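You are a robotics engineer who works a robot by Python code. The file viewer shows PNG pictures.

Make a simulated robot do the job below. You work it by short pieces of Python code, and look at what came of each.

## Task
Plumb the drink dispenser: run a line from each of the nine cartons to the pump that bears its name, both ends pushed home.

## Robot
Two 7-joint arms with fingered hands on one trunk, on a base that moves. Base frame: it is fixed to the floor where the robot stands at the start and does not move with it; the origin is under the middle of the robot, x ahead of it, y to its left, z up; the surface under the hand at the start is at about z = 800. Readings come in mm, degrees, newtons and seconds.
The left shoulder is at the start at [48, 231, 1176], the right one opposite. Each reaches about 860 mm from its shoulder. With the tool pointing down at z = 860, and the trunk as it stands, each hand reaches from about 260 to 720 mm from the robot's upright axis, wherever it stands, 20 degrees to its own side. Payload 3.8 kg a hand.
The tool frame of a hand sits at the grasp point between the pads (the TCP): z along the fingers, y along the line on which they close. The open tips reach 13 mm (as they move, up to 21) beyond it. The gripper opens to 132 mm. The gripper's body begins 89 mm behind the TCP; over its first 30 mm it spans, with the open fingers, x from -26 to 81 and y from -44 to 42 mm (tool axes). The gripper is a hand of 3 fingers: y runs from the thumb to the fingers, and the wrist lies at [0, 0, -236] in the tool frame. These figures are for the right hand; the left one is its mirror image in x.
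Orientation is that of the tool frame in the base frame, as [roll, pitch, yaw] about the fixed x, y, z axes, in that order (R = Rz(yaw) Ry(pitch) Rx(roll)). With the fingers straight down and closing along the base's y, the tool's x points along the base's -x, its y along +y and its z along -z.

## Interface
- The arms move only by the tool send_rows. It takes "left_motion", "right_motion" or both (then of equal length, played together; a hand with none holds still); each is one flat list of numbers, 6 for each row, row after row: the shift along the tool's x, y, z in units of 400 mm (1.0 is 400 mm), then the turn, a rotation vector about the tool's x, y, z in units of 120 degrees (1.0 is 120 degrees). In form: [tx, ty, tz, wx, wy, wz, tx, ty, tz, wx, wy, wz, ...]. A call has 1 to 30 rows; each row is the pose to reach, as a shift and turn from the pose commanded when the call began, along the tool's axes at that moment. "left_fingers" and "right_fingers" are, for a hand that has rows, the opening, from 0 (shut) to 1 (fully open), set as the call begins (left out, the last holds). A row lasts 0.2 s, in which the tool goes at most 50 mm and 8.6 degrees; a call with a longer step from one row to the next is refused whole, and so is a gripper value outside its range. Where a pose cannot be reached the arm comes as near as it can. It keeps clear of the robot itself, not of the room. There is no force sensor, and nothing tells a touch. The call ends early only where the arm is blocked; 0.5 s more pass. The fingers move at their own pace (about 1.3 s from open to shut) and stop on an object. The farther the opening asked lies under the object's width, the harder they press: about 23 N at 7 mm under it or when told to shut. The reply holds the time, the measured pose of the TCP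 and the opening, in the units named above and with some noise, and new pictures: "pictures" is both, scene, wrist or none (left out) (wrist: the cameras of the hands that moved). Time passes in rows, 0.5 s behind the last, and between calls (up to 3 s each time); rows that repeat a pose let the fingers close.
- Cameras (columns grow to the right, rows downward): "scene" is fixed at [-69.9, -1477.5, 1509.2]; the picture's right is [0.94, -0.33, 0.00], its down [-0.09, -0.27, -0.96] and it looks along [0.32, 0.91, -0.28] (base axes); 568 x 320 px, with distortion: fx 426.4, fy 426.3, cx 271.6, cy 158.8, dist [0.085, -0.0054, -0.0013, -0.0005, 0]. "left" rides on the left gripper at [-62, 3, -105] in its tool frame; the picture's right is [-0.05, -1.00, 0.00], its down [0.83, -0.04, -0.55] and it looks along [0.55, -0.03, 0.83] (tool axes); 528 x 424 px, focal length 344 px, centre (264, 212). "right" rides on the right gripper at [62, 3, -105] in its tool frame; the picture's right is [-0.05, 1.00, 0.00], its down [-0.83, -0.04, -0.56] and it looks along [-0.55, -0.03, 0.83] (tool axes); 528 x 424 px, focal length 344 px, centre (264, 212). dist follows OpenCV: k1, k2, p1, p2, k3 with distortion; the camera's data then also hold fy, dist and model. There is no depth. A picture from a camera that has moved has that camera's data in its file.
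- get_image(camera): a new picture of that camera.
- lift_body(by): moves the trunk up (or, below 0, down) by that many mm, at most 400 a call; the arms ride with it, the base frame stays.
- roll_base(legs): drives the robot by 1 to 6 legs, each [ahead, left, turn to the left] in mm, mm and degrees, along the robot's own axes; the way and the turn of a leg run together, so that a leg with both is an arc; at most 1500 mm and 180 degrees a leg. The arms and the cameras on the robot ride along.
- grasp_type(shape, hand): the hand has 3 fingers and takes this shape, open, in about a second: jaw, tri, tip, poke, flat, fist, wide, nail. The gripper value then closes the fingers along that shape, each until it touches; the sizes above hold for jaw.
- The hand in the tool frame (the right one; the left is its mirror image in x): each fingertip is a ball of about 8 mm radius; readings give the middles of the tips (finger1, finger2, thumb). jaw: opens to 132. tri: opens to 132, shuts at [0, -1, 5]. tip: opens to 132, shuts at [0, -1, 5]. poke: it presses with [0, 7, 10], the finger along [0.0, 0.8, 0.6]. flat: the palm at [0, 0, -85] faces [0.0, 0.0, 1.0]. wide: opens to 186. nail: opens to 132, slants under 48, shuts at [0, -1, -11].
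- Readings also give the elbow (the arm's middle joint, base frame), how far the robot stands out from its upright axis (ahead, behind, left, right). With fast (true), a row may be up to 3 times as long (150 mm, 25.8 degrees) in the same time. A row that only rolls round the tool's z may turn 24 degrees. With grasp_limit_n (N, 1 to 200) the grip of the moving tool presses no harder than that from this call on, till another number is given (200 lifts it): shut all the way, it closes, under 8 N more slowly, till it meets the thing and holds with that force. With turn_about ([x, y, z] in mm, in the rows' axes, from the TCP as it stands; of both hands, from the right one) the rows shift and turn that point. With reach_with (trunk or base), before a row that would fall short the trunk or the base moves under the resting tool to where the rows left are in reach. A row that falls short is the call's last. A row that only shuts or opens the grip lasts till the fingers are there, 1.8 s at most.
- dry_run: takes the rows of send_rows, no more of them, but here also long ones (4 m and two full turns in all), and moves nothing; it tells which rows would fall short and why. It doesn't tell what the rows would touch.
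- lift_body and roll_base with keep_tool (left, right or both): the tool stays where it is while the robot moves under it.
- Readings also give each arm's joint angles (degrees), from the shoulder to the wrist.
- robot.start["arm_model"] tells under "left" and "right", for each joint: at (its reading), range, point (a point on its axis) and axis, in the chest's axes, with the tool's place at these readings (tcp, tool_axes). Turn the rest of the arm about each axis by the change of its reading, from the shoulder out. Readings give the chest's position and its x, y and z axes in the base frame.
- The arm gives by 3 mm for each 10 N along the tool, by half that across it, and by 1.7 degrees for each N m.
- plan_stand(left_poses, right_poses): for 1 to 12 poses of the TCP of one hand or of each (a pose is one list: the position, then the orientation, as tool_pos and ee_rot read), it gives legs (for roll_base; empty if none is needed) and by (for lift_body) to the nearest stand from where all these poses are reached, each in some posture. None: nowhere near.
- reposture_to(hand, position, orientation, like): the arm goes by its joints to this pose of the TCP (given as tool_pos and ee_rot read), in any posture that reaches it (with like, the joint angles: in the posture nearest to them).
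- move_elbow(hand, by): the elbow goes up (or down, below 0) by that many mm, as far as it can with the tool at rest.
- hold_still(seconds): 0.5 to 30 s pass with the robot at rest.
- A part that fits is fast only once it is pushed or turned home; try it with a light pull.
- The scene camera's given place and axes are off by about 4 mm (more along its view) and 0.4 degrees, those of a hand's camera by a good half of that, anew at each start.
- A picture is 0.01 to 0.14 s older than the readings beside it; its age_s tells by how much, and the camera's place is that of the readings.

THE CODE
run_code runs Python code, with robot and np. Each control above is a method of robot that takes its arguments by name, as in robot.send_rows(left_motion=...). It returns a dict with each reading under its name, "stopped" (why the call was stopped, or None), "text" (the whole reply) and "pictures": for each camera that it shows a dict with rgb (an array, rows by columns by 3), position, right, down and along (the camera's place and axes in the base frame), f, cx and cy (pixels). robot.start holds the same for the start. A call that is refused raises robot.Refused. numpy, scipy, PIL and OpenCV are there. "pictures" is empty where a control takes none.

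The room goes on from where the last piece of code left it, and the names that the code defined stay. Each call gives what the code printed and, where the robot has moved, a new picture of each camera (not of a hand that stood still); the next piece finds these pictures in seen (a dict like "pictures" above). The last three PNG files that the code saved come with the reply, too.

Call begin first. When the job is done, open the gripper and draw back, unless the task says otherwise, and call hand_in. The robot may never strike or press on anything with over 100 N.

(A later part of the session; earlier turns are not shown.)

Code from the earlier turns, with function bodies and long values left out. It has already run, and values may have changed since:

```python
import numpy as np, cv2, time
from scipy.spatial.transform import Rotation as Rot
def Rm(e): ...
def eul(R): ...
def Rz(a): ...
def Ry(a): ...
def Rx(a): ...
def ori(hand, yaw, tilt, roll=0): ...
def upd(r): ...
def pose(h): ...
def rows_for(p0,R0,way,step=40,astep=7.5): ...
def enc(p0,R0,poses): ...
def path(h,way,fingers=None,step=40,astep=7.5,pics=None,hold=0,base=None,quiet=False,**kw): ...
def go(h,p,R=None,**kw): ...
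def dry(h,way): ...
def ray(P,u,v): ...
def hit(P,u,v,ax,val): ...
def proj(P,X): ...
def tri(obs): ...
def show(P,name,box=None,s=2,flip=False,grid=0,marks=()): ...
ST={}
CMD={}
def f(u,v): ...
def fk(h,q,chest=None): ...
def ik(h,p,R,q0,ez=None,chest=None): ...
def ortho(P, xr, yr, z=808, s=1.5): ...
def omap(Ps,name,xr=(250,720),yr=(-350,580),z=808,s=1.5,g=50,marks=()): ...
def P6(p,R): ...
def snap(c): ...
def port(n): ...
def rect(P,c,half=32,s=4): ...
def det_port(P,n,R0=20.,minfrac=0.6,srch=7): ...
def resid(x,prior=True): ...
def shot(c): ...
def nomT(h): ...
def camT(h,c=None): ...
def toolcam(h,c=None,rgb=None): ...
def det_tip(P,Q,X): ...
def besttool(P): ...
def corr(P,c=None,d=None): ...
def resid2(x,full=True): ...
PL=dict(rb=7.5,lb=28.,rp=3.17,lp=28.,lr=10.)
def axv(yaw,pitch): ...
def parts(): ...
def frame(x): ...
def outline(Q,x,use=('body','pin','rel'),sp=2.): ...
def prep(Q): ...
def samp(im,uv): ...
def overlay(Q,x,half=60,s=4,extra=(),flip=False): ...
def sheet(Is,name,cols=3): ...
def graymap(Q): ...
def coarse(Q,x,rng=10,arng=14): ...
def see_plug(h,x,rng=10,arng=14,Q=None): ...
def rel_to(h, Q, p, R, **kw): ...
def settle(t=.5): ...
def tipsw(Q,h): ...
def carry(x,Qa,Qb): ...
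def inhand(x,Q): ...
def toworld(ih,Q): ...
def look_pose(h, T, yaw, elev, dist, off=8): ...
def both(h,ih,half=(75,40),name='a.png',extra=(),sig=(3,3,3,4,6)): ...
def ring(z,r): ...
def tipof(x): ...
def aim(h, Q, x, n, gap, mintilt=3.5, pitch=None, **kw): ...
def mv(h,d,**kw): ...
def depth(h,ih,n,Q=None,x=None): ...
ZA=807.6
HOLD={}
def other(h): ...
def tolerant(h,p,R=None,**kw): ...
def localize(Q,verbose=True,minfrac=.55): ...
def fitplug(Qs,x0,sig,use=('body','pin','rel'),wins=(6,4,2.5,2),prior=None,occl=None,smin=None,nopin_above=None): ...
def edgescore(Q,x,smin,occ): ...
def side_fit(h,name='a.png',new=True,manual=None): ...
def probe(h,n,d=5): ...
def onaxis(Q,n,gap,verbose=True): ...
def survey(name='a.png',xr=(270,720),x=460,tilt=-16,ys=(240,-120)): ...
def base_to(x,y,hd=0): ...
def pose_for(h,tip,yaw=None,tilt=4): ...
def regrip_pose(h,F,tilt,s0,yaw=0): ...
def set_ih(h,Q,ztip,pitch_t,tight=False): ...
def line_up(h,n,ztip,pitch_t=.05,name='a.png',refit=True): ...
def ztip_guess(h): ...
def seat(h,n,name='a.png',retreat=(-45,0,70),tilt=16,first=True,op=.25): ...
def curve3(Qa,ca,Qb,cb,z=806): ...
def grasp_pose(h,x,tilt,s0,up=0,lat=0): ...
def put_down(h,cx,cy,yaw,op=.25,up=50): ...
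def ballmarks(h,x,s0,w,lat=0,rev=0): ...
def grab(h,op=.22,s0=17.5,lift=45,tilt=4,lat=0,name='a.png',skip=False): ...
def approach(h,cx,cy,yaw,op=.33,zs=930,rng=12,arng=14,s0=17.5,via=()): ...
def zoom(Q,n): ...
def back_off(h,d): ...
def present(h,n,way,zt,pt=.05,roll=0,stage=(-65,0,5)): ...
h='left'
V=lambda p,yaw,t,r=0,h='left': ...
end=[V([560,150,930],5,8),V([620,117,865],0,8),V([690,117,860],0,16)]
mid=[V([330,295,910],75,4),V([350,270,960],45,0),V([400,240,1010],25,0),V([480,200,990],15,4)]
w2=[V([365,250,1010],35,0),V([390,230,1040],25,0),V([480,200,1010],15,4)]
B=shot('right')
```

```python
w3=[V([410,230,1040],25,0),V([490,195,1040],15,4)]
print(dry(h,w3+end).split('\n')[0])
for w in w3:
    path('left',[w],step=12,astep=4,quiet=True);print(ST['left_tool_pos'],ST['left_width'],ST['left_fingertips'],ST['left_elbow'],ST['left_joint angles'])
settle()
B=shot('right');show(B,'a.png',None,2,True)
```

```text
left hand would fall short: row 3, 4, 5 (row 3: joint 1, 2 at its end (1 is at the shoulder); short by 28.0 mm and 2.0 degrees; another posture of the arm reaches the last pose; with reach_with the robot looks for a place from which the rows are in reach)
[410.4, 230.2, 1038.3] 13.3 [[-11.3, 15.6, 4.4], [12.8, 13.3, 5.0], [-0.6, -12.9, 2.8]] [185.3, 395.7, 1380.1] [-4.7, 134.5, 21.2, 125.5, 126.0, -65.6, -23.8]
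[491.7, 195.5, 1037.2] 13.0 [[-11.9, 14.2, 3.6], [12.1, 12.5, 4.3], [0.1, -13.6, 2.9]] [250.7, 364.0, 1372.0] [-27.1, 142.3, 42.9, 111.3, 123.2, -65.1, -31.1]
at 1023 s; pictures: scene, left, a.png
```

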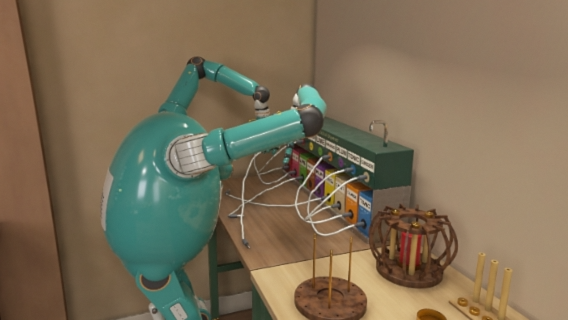

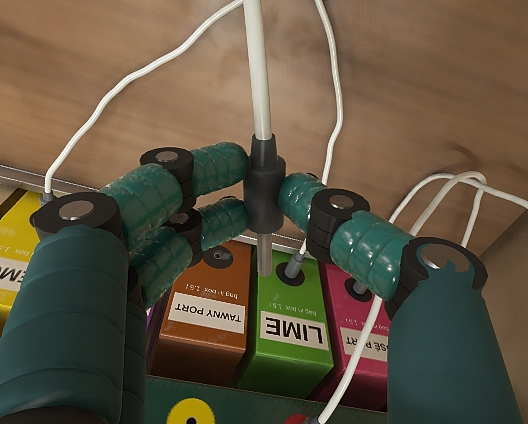

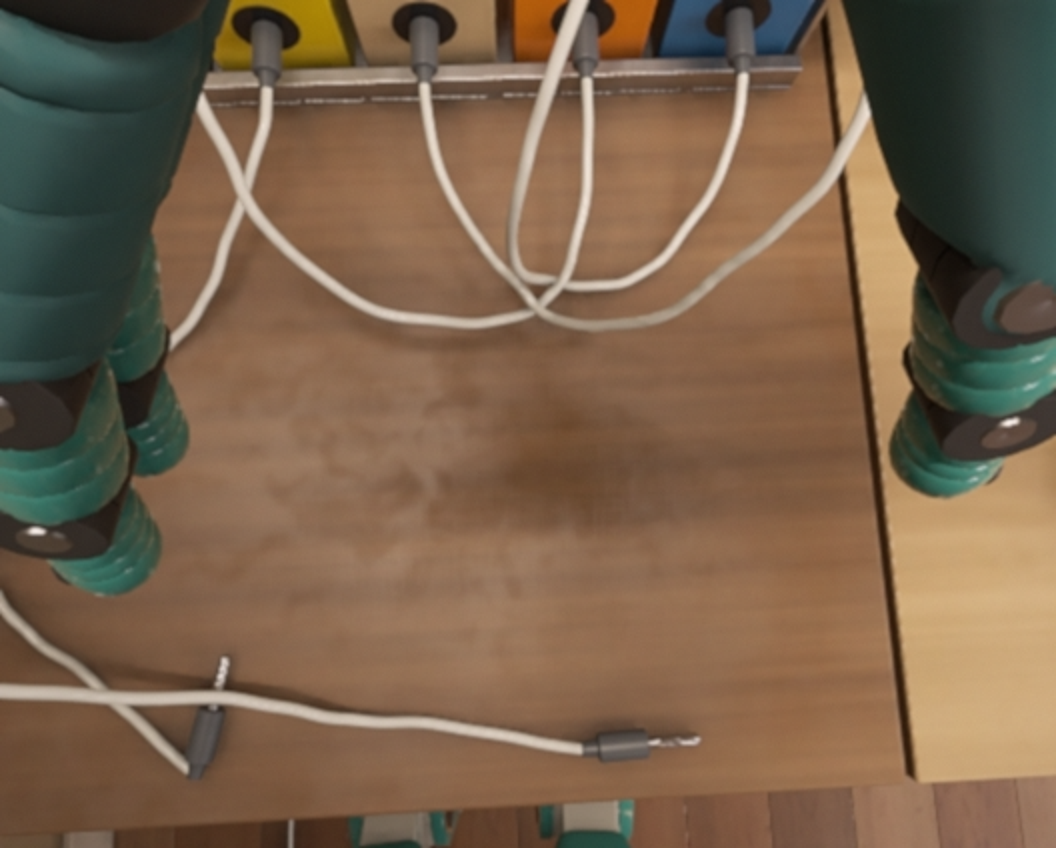

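```python
for i in range(3):
    r=upd(robot.move_elbow(hand='left',by=-35));print(ST['left_elbow'],ST['left_joint angles'],ST['left_tool_pos'],ST['left_width'],ST['stands out'])
    t=dry(h,[V([560,165,1010],8,4)]+end).split('\n')[0];print(t)
    if t.startswith('every') and ST['left_joint angles'][1]<125: break
    if ST['left_elbow'][1]>450: break
```

```text
[261.2, 388.3, 1336.6] [-43.7, 137.4, 62.2, 110.2, 114.6, -72.9, -26.3] [491.6, 196.0, 1036.8] 13.0 [520.0, 280.0, 537.0, 373.0]
left hand would fall short: row 2, 3, 4 (row 2: joint 1, 2 at its end (1 is at the shoulder); short by 83.0 mm and 5.0 degrees; another posture of the arm reaches the last pose; with reach_with the robot looks for a place from which the rows are in reach)
[265.1, 401.3, 1305.9] [-55.3, 134.8, 78.2, 110.4, 109.5, -79.5, -23.6] [492.0, 195.9, 1037.2] 13.0 [520.0, 280.0, 550.0, 374.0]
left hand would fall short: row 2, 3, 4 (row 2: joint 1, 2 at its end (1 is at the shoulder); short by 83.0 mm and 5.0 degrees; another posture of the arm reaches the last pose; with reach_with the robot looks for a place from which the rows are in reach)
[270.1, 407.0, 1296.0] [-62.2, 134.7, 85.5, 110.2, 107.1, -81.8, -22.9] [492.0, 195.7, 1036.7] 12.3 [520.0, 280.0, 553.0, 373.0]
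left hand would fall short: row 2, 3, 4 (row 2: joint 1, 2 at its end (1 is at the shoulder); short by 83.0 mm and 5.0 degrees; another posture of the arm reaches the last pose; with reach_with the robot looks for a place from which the rows are in reach)
at 1026 s; pictures: scene
```

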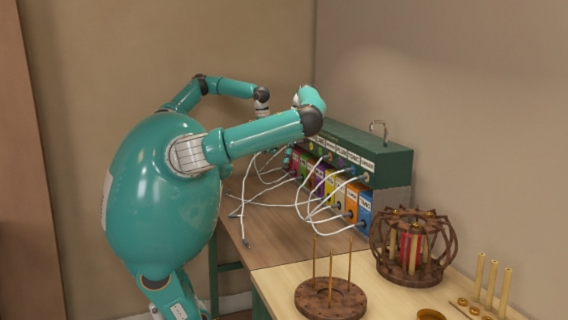

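```python
Q=shot('left');show(Q,'a.png',(180,100,360,300),4)
print(ST['left_width'],ST['left_fingertips'])
for p in ([540,190],[520,190],[500,200],[480,200],[470,120],[450,100],[440,290],[470,310]):
    for yaw in (10,40):
        print(p,yaw,dry(h,[V(p+[950],yaw,4),V(p+[815],yaw,4)]).split('\n')[0][:150])
```

```text
12.3 [[-11.9, 14.2, 3.6], [12.2, 13.5, 5.6], [0.1, -13.6, 2.9]]
[540, 190] 10 left hand would fall short: row 2 (row 2: joint 1, 2 at its end (1 is at the shoulder); short by 92.0 mm and 0.0 degrees; another posture of the arm r
[540, 190] 40 left hand would fall short: row 2 (row 2: joint 1, 2 at its end (1 is at the shoulder); short by 112.0 mm and 0.0 degrees; another posture of the arm 
[520, 190] 10 left hand would fall short: row 2 (row 2: joint 1, 2 at its end (1 is at the shoulder); short by 68.0 mm and 0.0 degrees; another posture of the arm r
[520, 190] 40 left hand would fall short: row 2 (row 2: joint 1, 2 at its end (1 is at the shoulder); short by 80.0 mm and 0.0 degrees; another posture of the arm r
[500, 200] 10 left hand would fall short: row 2 (row 2: joint 1, 2 at its end (1 is at the shoulder); short by 36.0 mm and 0.0 degrees; another posture of the arm r
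[500, 200] 40 left hand would fall short: row 2 (row 2: joint 1, 2 at its end (1 is at the shoulder); short by 46.0 mm and 0.0 degrees; another posture of the arm r
[480, 200] 10 left hand would fall short: row 2 (row 2: joint 1, 2 at its end (1 is at the shoulder); short by 21.0 mm and 0.0 degrees; another posture of the arm r
[480, 200] 40 left hand would fall short: row 2 (row 2: joint 1, 2 at its end (1 is at the shoulder); short by 30.0 mm and 0.0 degrees; another posture of the arm r
[470, 120] 10 left hand would fall short: row 2 (row 2: joint 1, 2 at its end (1 is at the shoulder); short by 124.0 mm and 0.0 degrees; another posture of the arm 
[470, 120] 40 left hand would fall short: row 1, 2 (row 1: joint 1, 2 at its end (1 is at the shoulder); short by 6.0 mm and 1.0 degrees; another posture of the arm
[450, 100] 10 left hand would fall short: row 1, 2 (row 1: joint 1, 2 at its end (1 is at the shoulder); short by 8.0 mm and 0.0 degrees; another posture of the arm
[450, 100] 40 left hand would fall short: row 1, 2 (row 1: joint 1, 2 at its end (1 is at the shoulder); short by 18.0 mm and 3.0 degrees; another posture of the ar
[440, 290] 10 every row is in reach
[440, 290] 40 every row is in reach
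[470, 310] 10 every row is in reach
[470, 310] 40 every row is in reach
at 1026 s; pictures: scene, a.png
```

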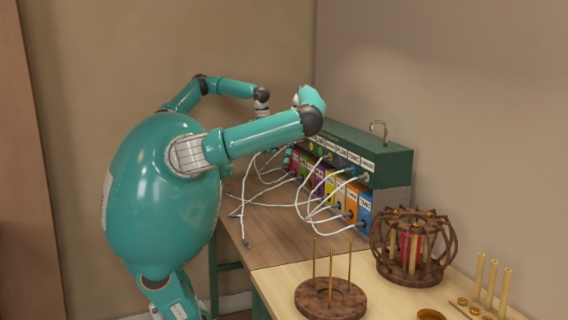

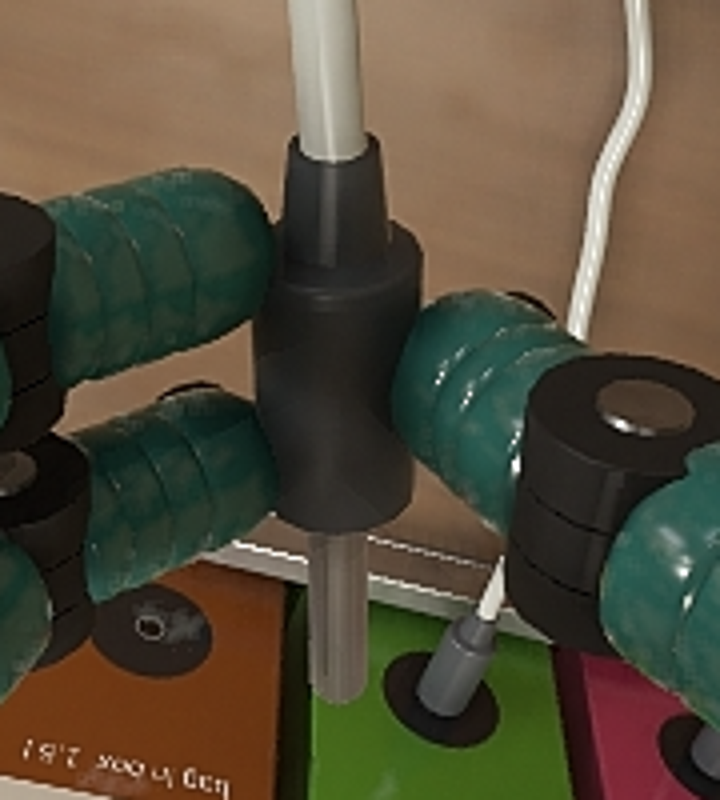

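```python
w=[V([485,260,1000],30,4),V([468,300,900],42,4)]
print(dry(h,w+[V([465,308,815],45,4)]).split('\n')[0])
for k in w:
    path('left',[k],step=12,astep=4,quiet=True);print(ST['left_tool_pos'],ST['left_width'],ST['left_elbow'],ST['left_joint angles'],ST['stands out'])
settle();Q=shot('left');B=shot('right');omap([Q,B],'a.png',xr=(250,650),yr=(-300,450),z=806,s=1.6)
```

```text
every row is in reach
[485.3, 259.7, 999.0] 12.3 [237.2, 431.9, 1285.0] [-64.9, 127.5, 79.3, 111.1, 103.2, -77.2, -15.6] [519.0, 280.0, 581.0, 373.0]
[467.4, 301.9, 899.0] 12.3 [238.5, 440.3, 1272.9] [-67.6, 127.2, 62.9, 112.5, 95.6, -60.9, -5.2] [519.0, 280.0, 588.0, 373.0]
at 1031 s; pictures: scene, left, a.png
```

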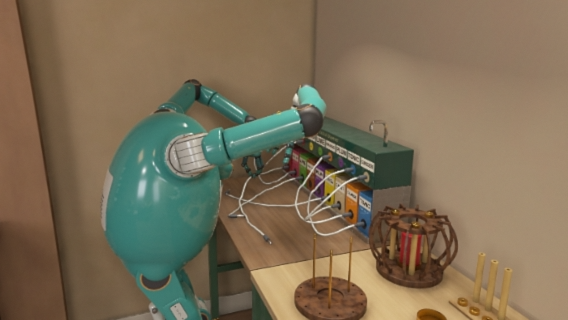

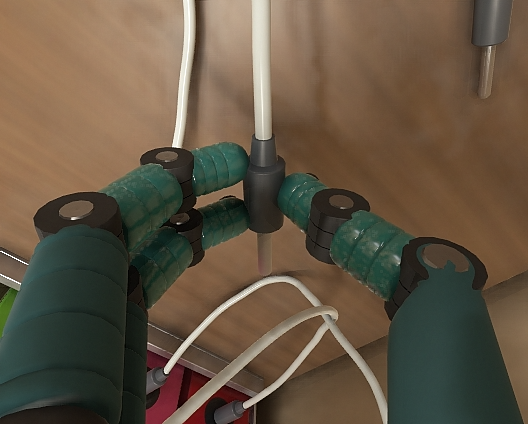

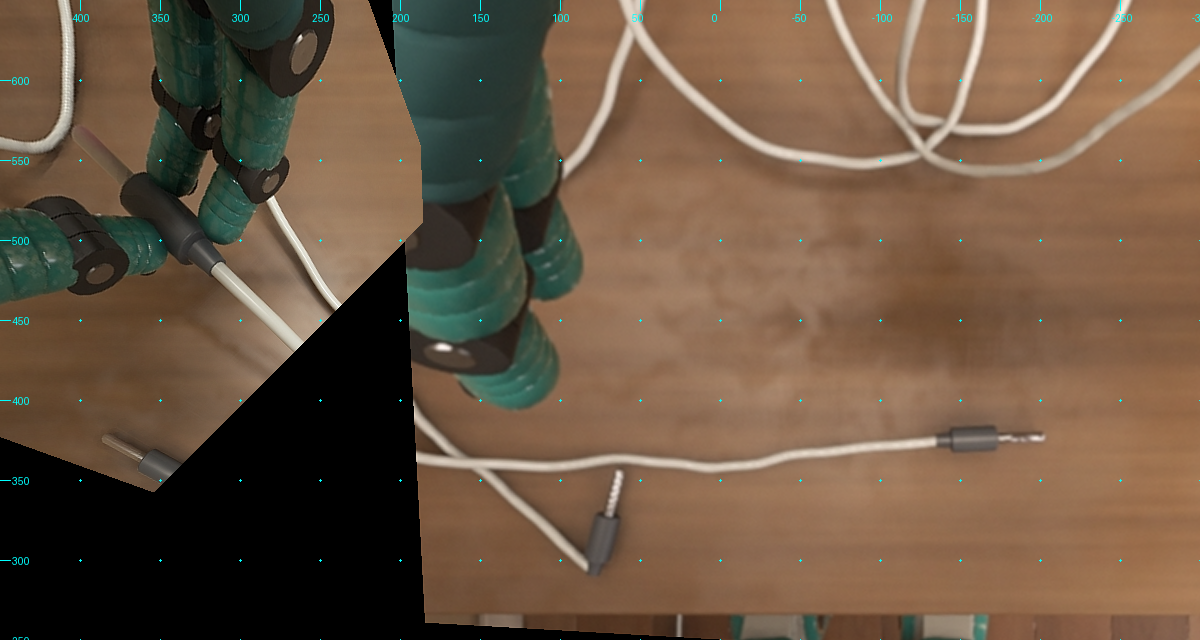

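```python
put_down('left',458,312,45,op=.25,up=70)
Q=shot('left');omap([Q],'a.png',xr=(380,560),yr=(200,420),z=806,s=4,g=20);print(ST['left_joint angles'])
```

```text
left at [456.  310.9 814.1] err [-0.11 -0.31 -1.9 ] ang 0.15 w 12.2 t 1034.7
[-51.2, 130.7, 39.2, 114.3, 99.4, -50.8, -5.8]
at 1039 s; pictures: scene, left, a.png
```

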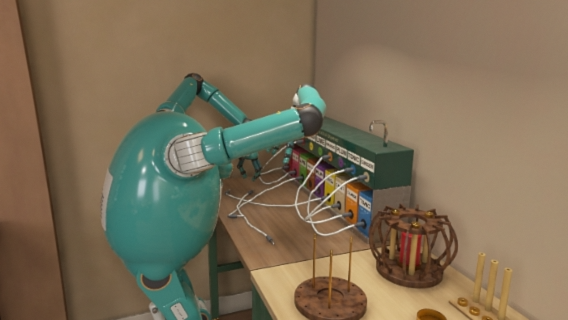

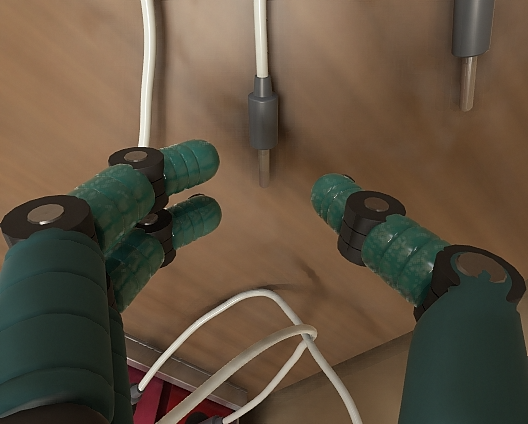

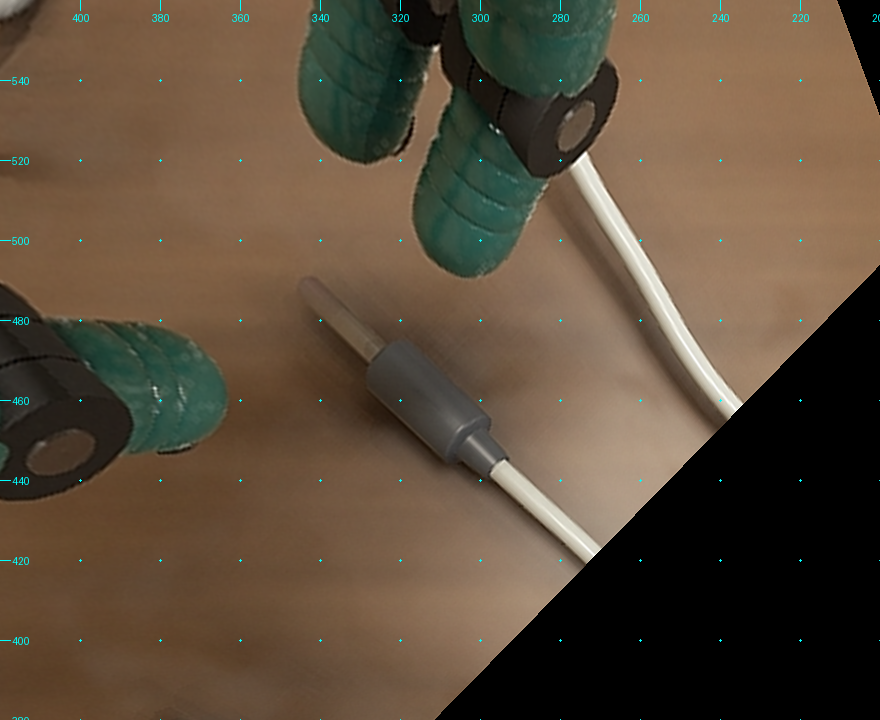

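```python
def jpath(h,qa,qb,n=12):
    out=[]
    for s in np.linspace(0,1,n+1):
        a,b,pts=fk(h,np.array(qa)*(1-s)+np.array(qb)*s);out.append(np.r_[a,pts[3],pts[5]])
    out=np.array(out);print(' tcp',out[:,:3].min(0),out[:,:3].max(0),'elbow',out[:,3:6].min(0),out[:,3:6].max(0),'wrist',out[:,6:].min(0),out[:,6:].max(0))
T=V([400,270,980],25,0)
q0=np.array(ST['left_joint angles'])
qa,e,ea,el=ik('left',*T,q0,ez=1290);print(qa,e,ea,el)
qb0=qa.copy();qb0[0]+=150;qb0[1]=214-qb0[1];qb0[2]-=150
qb,e,ea,el=ik('left',*T,qb0,ez=1270);print(qb,e,ea,el)
jpath('left',qa,qb)
```

```text
[-46.55 117.15  57.52 126.22 105.51 -73.96 -19.03] 0.004121757361043046 0.0006968152256569475 [ 179.2   457.35 1291.02]
[ 93.88 104.49 -81.57 133.63 101.49 -78.18 -16.28] 0.004786788472397698 0.0005307511860331875 [ 185.25  470.64 1271.58]
 tcp [396.57 270.   975.95] [400.61 309.4  983.97] elbow [ 150.07  457.35 1264.9 ] [ 185.25  475.94 1293.38] wrist [ 388.79  269.97 1212.25] [ 399.98  303.65 1220.05]
at 1039 s; pictures: none, as the robot has not moved
```

```python
def repost(h,p,R,like=None):
    e=Rot.from_matrix(R).as_euler('xyz',degrees=True)
    kw=dict(like=[float(a) for a in like]) if like is not None else {}
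    r=upd(robot.reposture_to(hand=h,position=[float(a) for a in p],orientation=[float(a) for a in e],**kw));CMD[h]=(np.array(p,float),R)
    print(r['stopped'],ST[h+'_tool_pos'],ST[h+'_joint angles'],ST[h+'_elbow'],ST['stands out'])
go('left',*T,step=25,quiet=True);print(ST['left_joint angles'],ST['left_elbow'])
jpath('left',ST['left_joint angles'],qb)
repost('left',*T,like=qb)
x=np.r_[np.array([459,313,ZA])+14*axv(45,0),45,0];p,R=grasp_pose(h,x,4,17.5,up=45)
print(dry(h,[(p+[0,0,30],R),(p,R),(p-[0,0,45],R),(p,R),V([490,260,920],30,4),V([540,170,930],10,4)]+end[1:]).split('\n')[0])
```

```text
[-33.4, 117.9, 44.7, 127.5, 106.9, -72.4, -19.1] [181.4, 454.0, 1298.3]
 tcp [396.77 269.06 972.59] [400.53 305.7  981.8 ] elbow [ 152.25  454.75 1263.78] [ 188.44  475.89 1298.16] wrist [ 390.11  268.27 1208.91] [ 402.58  303.04 1217.99]
None [401.1, 270.4, 979.6] [85.4, 104.6, -72.1, 133.6, 101.9, -79.0, -16.2] [183.2, 476.2, 1262.9] [519.0, 280.0, 619.0, 373.0]
every row is in reach
at 1045 s; pictures: scene, left
```

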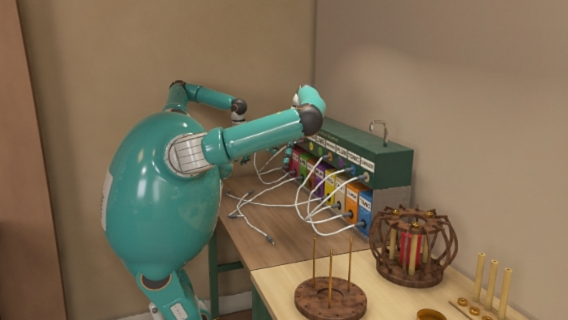

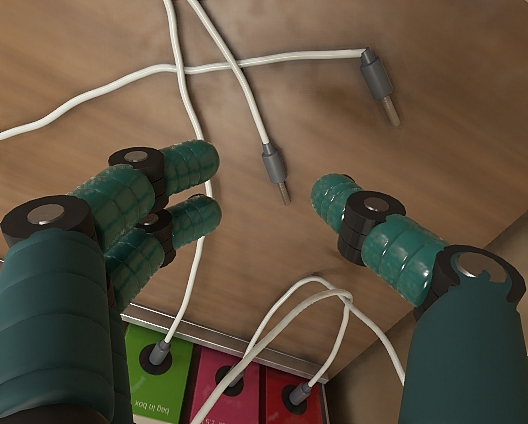

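```python
Q1,x=approach('left',459,313,45,op=.3,zs=885,via=[V([460,280,950],30,4)])
print(ST['left_joint angles'],ST['stands out'])
t=dry(h,[V([490,260,920],30,4),V([540,170,930],10,4)]+end[1:]).split('\n')[0];print(t)
assert t.startswith('every') and ST['left_joint angles'][1]<104
ih=grab('left',op=.22,s0=17,lift=40)
```

```text
plug [468.91 322.97 807.88  46.21  -0.04] sc 1.03 med 0.27 inl 83/83
 elbow [234.5, 466.5, 1221.5]
[77.2, 94.1, -84.8, 121.3, 82.9, -64.7, 2.5] [520.0, 280.0, 614.0, 373.0]
every row is in reach
 close [467.65 322.48 808.    46.21  -0.09] med 0.33 inl 92/95
left at [457.2 309.6 815.3] err [ 0.82 -0.78  1.16] ang 0.16 w 27.7 t 1049.7
left at [457.5 309.8 814.2] err [ 1.12 -0.58  0.06] ang 0.22 w 11.9 t 1051.7
 closed [16.43  0.63  7.67] [ 1.   -0.03  0.07] tips [[-11.4, 15.0, 4.6], [11.2, 14.2, 5.2], [0.4, -12.4, 2.7]]
 lifted [16.31  0.65  7.91] [ 1.   -0.03  0.06] med 0.24 inl 89 w 11.8
 tip z table 9.7 lifted 9.7
at 1054 s; pictures: scene, left, a.png
```

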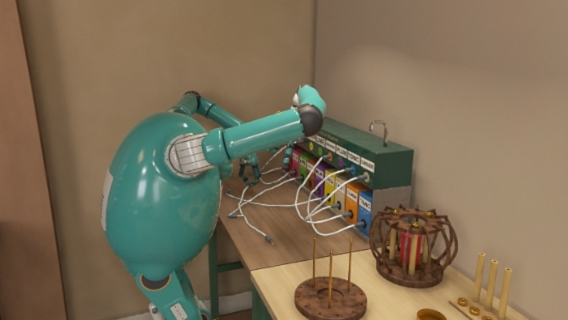

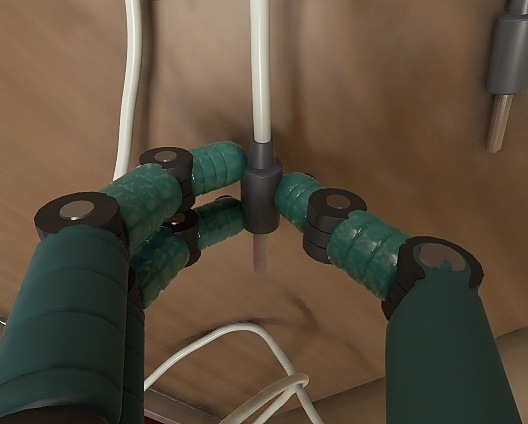

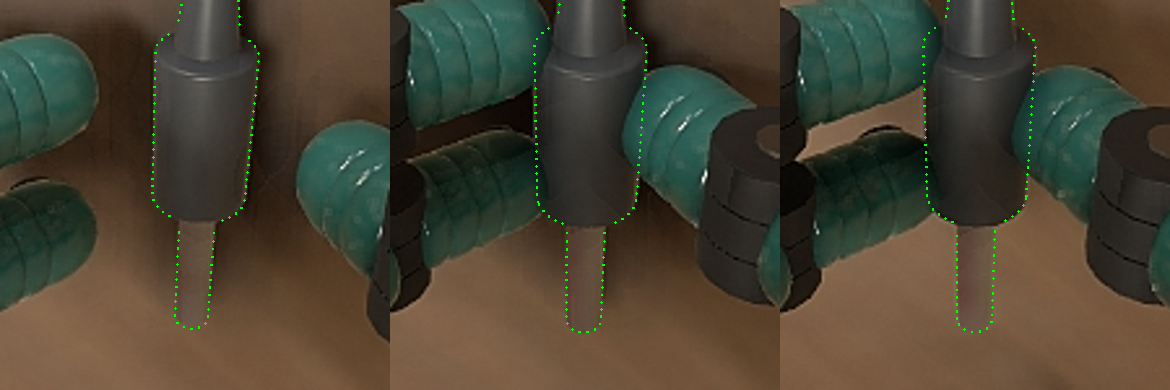

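```python
for k in [V([490,260,900],30,4),V([540,180,900],10,4)]:
    path('left',[k],step=14,astep=4,quiet=True);print(ST['left_width'],ST['left_joint angles'])
present('left','c4',[V([590,130,870],3,4)],9.9)
```

```text
11.8 [84.7, 87.7, -82.2, 119.2, 87.5, -71.8, -8.3]
11.7 [89.3, 72.7, -82.1, 110.7, 87.6, -74.4, -21.8]
every row is in reach
left at [603.9 119.8 865.1] err [-0.88  1.27  0.61] ang 0.22 w 11.7 t 1058.6
 elbow [394.5, 341.1, 1174.7]
 loc left ['c4'] [ 0.07 -0.02  0.11] res 0.0
 mono tip [45.33 -0.61 10.38] [ 1.   -0.04  0.07] -> tip [44.88 -0.6   9.9 ] med 0.18
 mono tip [45.25 -0.65  9.75] [ 1.   -0.04  0.05] -> tip [45.39 -0.65  9.9 ] med 0.28
 tip-port [-7.56  0.33 -0.78] [0.15 0.67]
 loc left ['c4'] [ 0.11 -0.29  0.12] res 0.0
 tip-port [-4.81  0.31 -0.68] [0.14 0.62]
 w 10.7 [[-11.6, 14.9, 5.2], [12.2, 12.6, 4.9], [0.3, -11.4, 3.6]]
at 1069 s; pictures: scene, left, a.png
```

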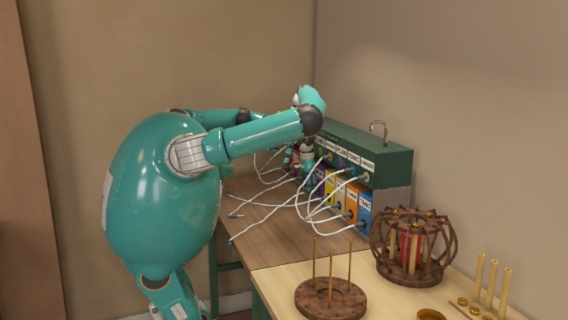

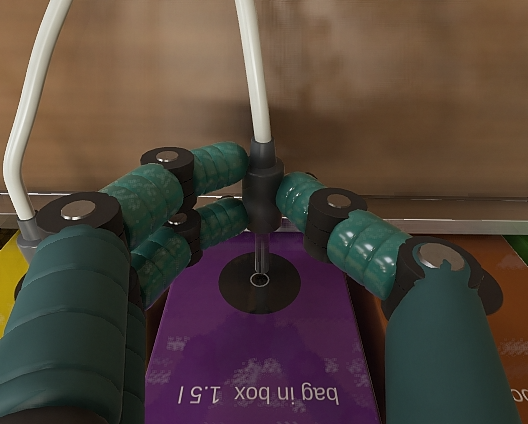

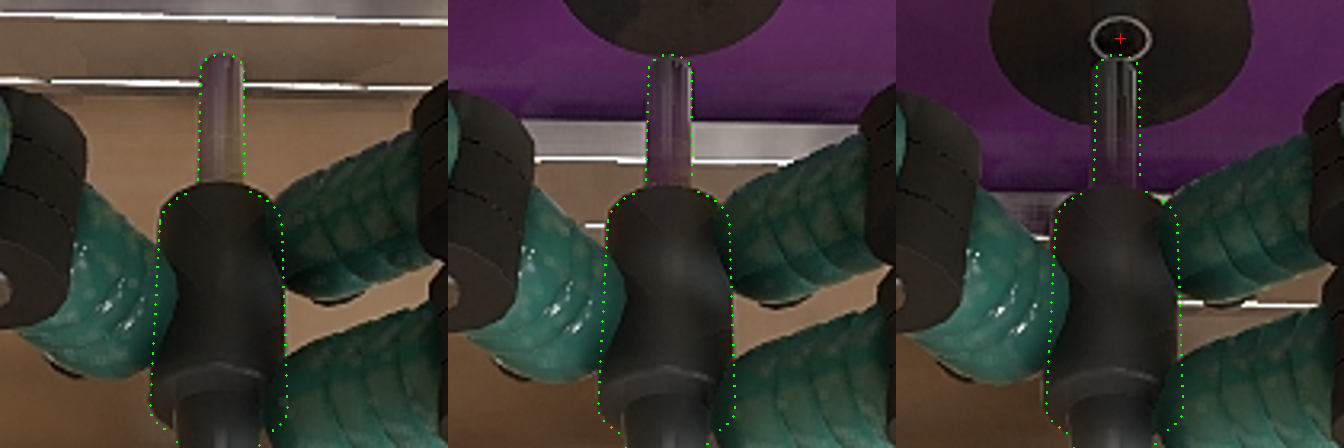

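```python
Q=HOLD['left']['Q'];x0=toworld(HOLD['left']['ih'],Q)
Is=[]
for dz in (0,2,4):
    o=Q['position'];v=(x0[:3]-o)/np.linalg.norm(x0[:3]-o);xx=x0.copy();xx[:3]+=v*dz*1.3
    x1,inf=fitplug([Q],xx,[4,2,4,5,5],wins=(4,3,2,1.5));i1=inhand(x1,Q);print(i1,'tip',i1[0]+PL['lp']*i1[1],inf['med'],inf['inl'],inf['n'],inf['sd'],tipof(x1)-port('c4'))
    Is.append(overlay(Q,x1,70,3.2,[port('c4')],True))
sheet(Is,'a.png')
```

```text
(array([16.63,  0.01,  8.16]), array([ 1.  , -0.04,  0.06])) tip [45.35 -1.14  9.89] 0.30070632970468075 88 99 [0.94 0.09 1.12 0.23 1.23] [-4.83  0.8  -0.67]
(array([17.06, -0.01,  8.72]), array([ 1.  , -0.04,  0.05])) tip [45.8  -1.14 10.29] 0.2748590753037602 82 100 [0.92 0.09 1.09 0.24 1.21] [-4.36  0.78 -1.05]
(array([17.4 , -0.02,  9.16]), array([ 1.  , -0.04,  0.05])) tip [46.14 -1.14 10.65] 0.2735553460636092 82 100 [0.88 0.09 1.05 0.23 1.22] [-4.    0.77 -1.38]
at 1069 s; pictures: a.png
```

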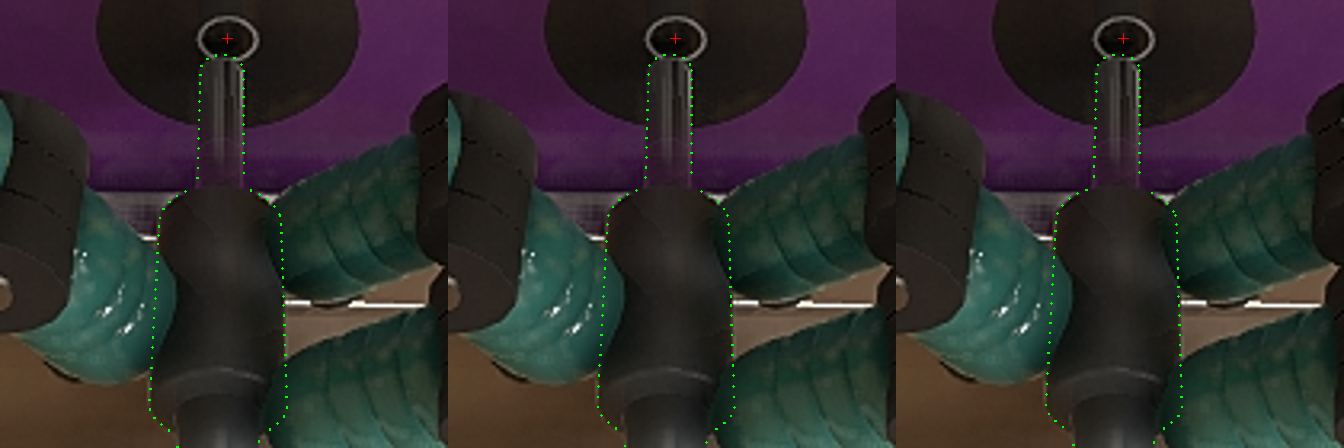

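```python
xx=x0.copy();xx[:3]+=v*2*1.3
x1,inf=fitplug([Q],xx,[4,2,4,5,5],wins=(4,3,2,1.5));HOLD['left']['ih']=inhand(x1,Q);HOLD['left']['x']=x1
sheet([probe('left','c4',4.5)],'a.png')
```

```text
left at [673.9 118.5 862.1] err [0.25 1.24 1.21] ang 0.25 w 10.7 t 1071.0
 loc left ['c4', 'c5'] [ 0.91 -0.6  -0.01] res 0.2
 commanded 8.9 advanced 11.6 tip-port [ 6.34 -0.17  0.79] w 10.7
at 1072 s; pictures: scene, left, a.png
```

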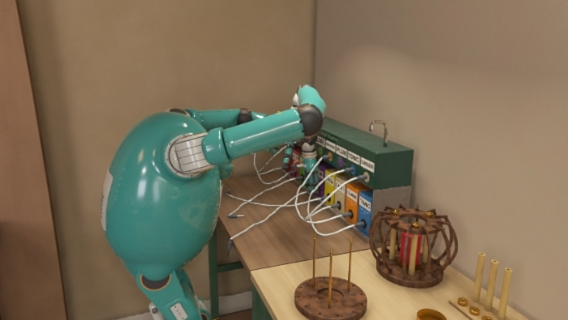

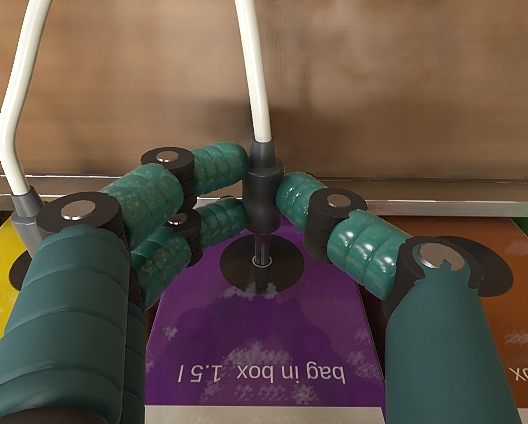

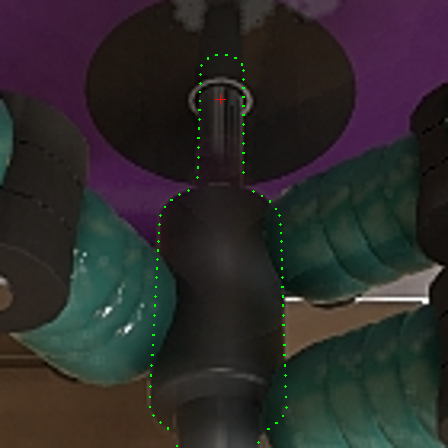

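```python
HOLD['left']['cdepth']=5.5
g=seat('left','c4',retreat=None,name='b.png')
```

```text
depth [16.72 -0.01  0.32]
 gap 12.35 dy -0.11 yaw -0.0 med 0.42 inl 89/104 tool [-26.85   0.28   7.01]
 gap 12.29 dy -0.14 yaw 0.1 med 0.26 inl 76/86 tool [-35.6   -0.26   5.01]
 tips [[-12.3, 9.1, 4.7], [11.8, 13.2, 5.5], [0.3, -12.0, 4.4]]
   gap 3.77 lag 6.7
   gap 0.88 lag 5.7
   gap 0.19 lag 6.5
 gap 0.15 dy -0.68 yaw 0.7 med 0.32 inl 78/86 tool [-24.12  -0.92   4.37]
c4 final gap 0.15
at 1090 s; pictures: scene, left, b.png
```

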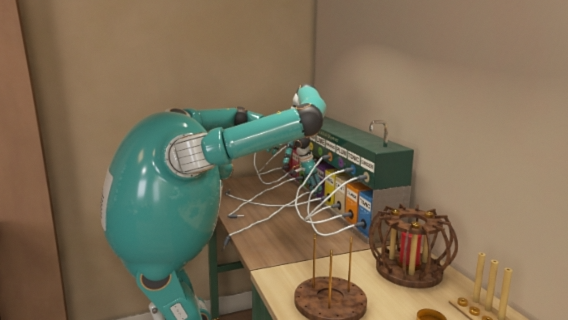

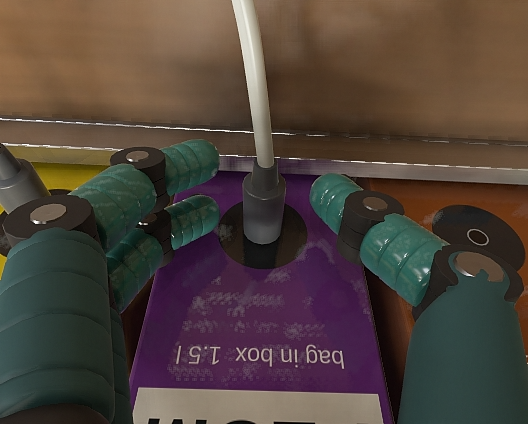

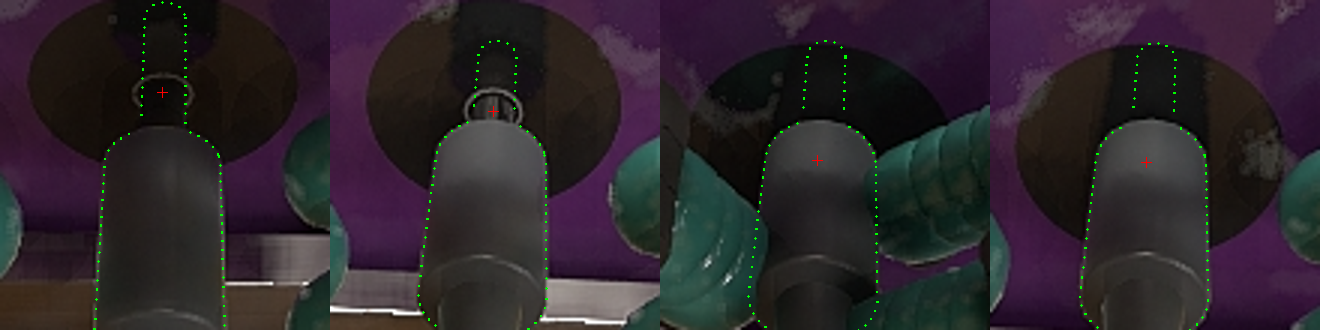

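```python
back_off('left',(-45,35,70))
path('left',[V([540,200,1000],0,0)],step=30,quiet=True)
A,B=survey(ys=(230,-110),x=450,tilt=-22)
```

```text
elbow [306.5, 415.6, 1277.4]
at 1099 s; pictures: scene, right, left, a.png
```

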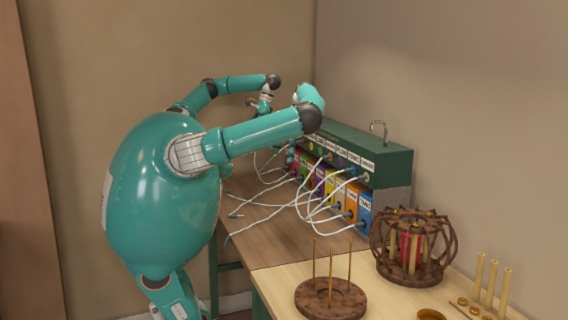

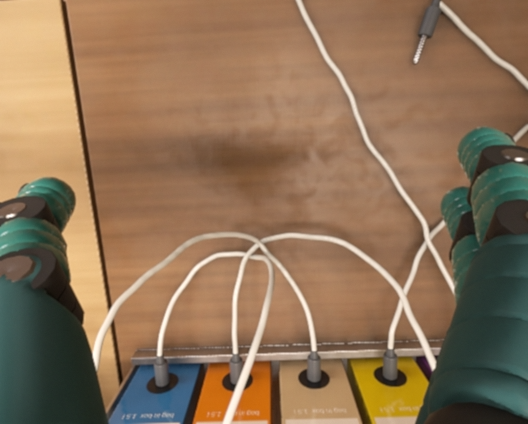

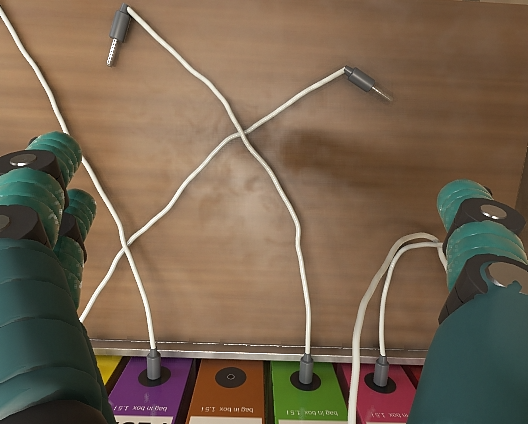

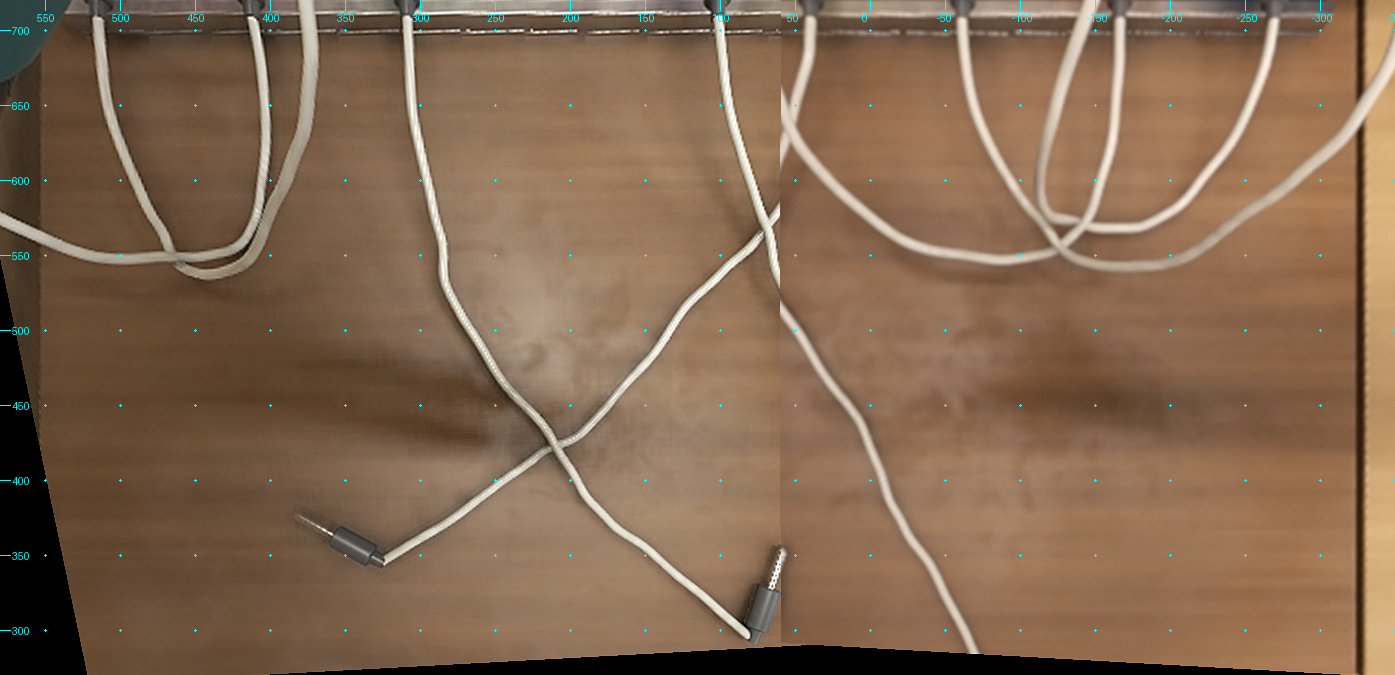

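```python
S=snap('scene');show(S,'b.png',(195,200,275,270),10)
w=[V([370,-110,1000],0,-30,h='right')]
print(dry('right',w).split('\n')[0])
path('right',w,step=25,quiet=True);settle();B=shot('right');show(B,'a.png',None,2,True);print(ST['right_elbow'],ST['right_joint angles'])
```

```text
every row is in reach
[429.5, -401.2, 1223.1] [102.2, 44.7, -76.6, 107.6, 126.1, -89.5, -6.9]
at 1101 s; pictures: scene, right, b.png, a.png
```

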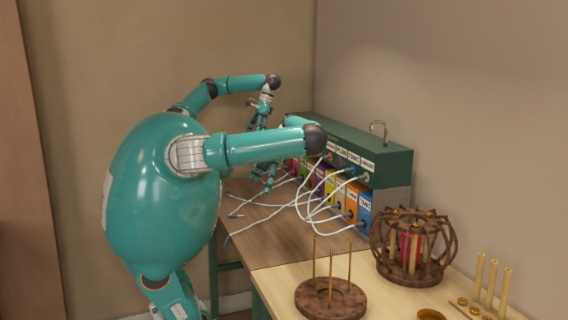

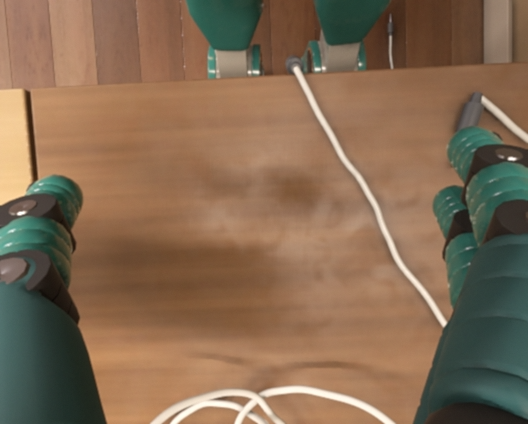

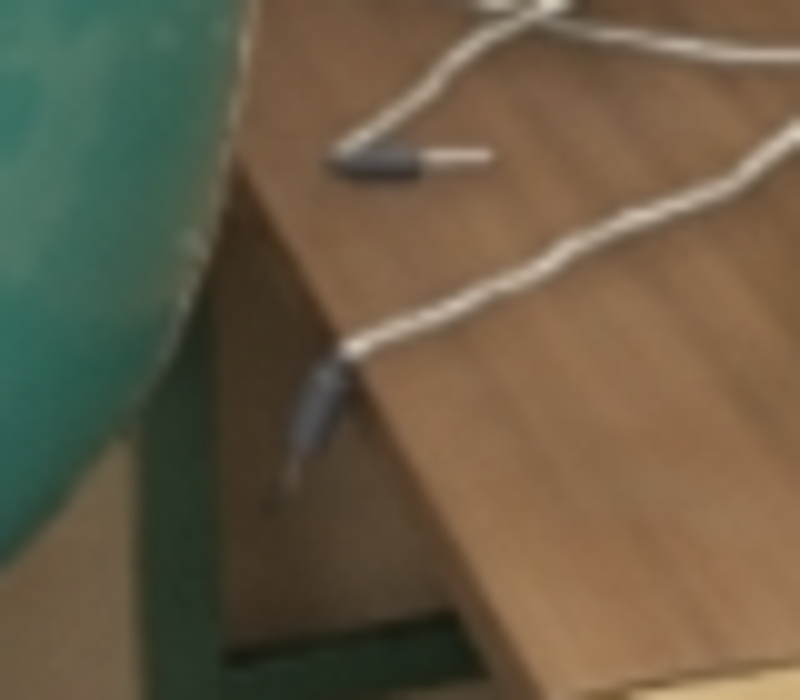

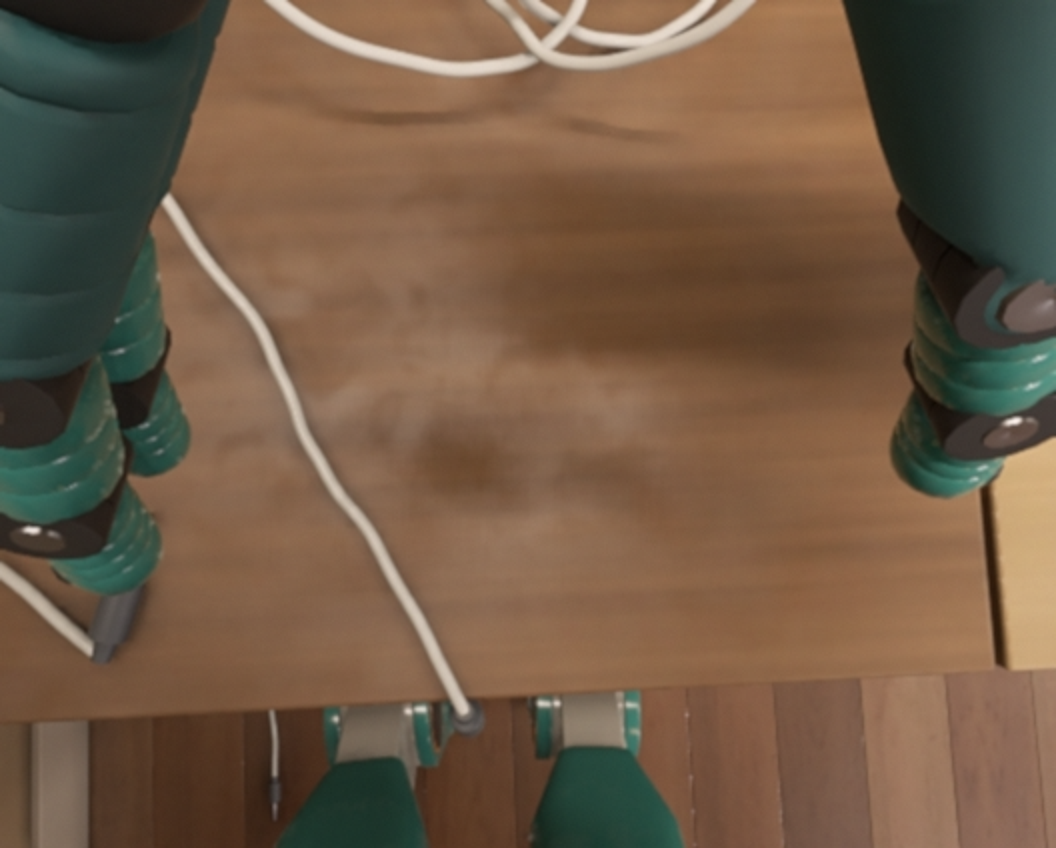

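```python
omap([B],'a.png',xr=(240,480),yr=(-200,100),z=803,s=4,g=20)
h='right'
for yaw0 in (27,):
  w=[V([348,-40,880],yaw0,0,h=h),V([348,-40,812],yaw0,0,h=h),V([390,-90,812],yaw0+20,0,h=h),V([435,-135,812],yaw0+45,0,h=h),V([435,-135,880],yaw0+45,0,h=h)]
  print(dry(h,w).split('\n')[0])
  print(dry(h,w+[V([400,-240,880],0,4,h=h),V([400,-240,860],-110,4,h=h),V([400,-240,812],-110,4,h=h)]).split('\n')[0])
```

```text
every row is in reach
every row is in reach
at 1101 s; pictures: scene, a.png
```

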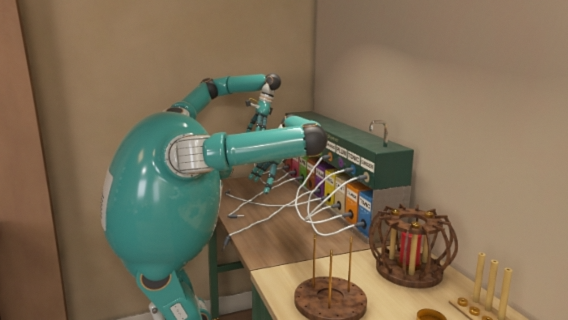

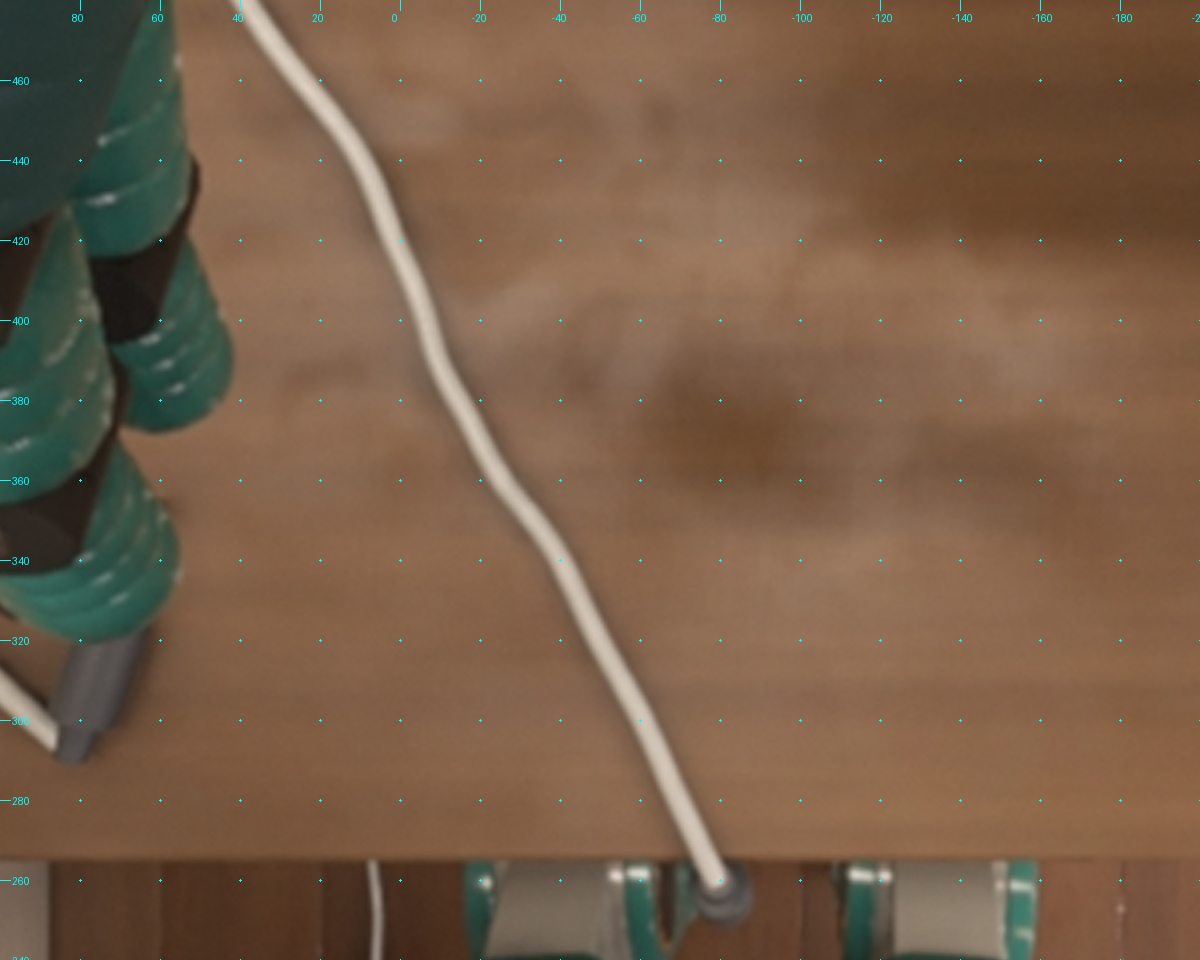

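```python
path(h,[V([345,-45,900],30,0,h=h),V([340,-40,835],30,0,h=h)],fingers=.22,step=25,quiet=True);settle()
print(ST['right_elbow'],ST['right_joint angles'],ST['right_tool_pos'])
B=shot('right');omap([B],'a.png',xr=(280,400),yr=(-110,30),z=803,s=6,g=10,marks=[ST['right_tool_pos']])
```

```text
[446.5, -306.8, 1159.3] [98.3, 25.0, -92.5, 120.4, 78.2, -74.1, -2.8] [339.9, -41.0, 836.3]
at 1104 s; pictures: scene, right, a.png
```

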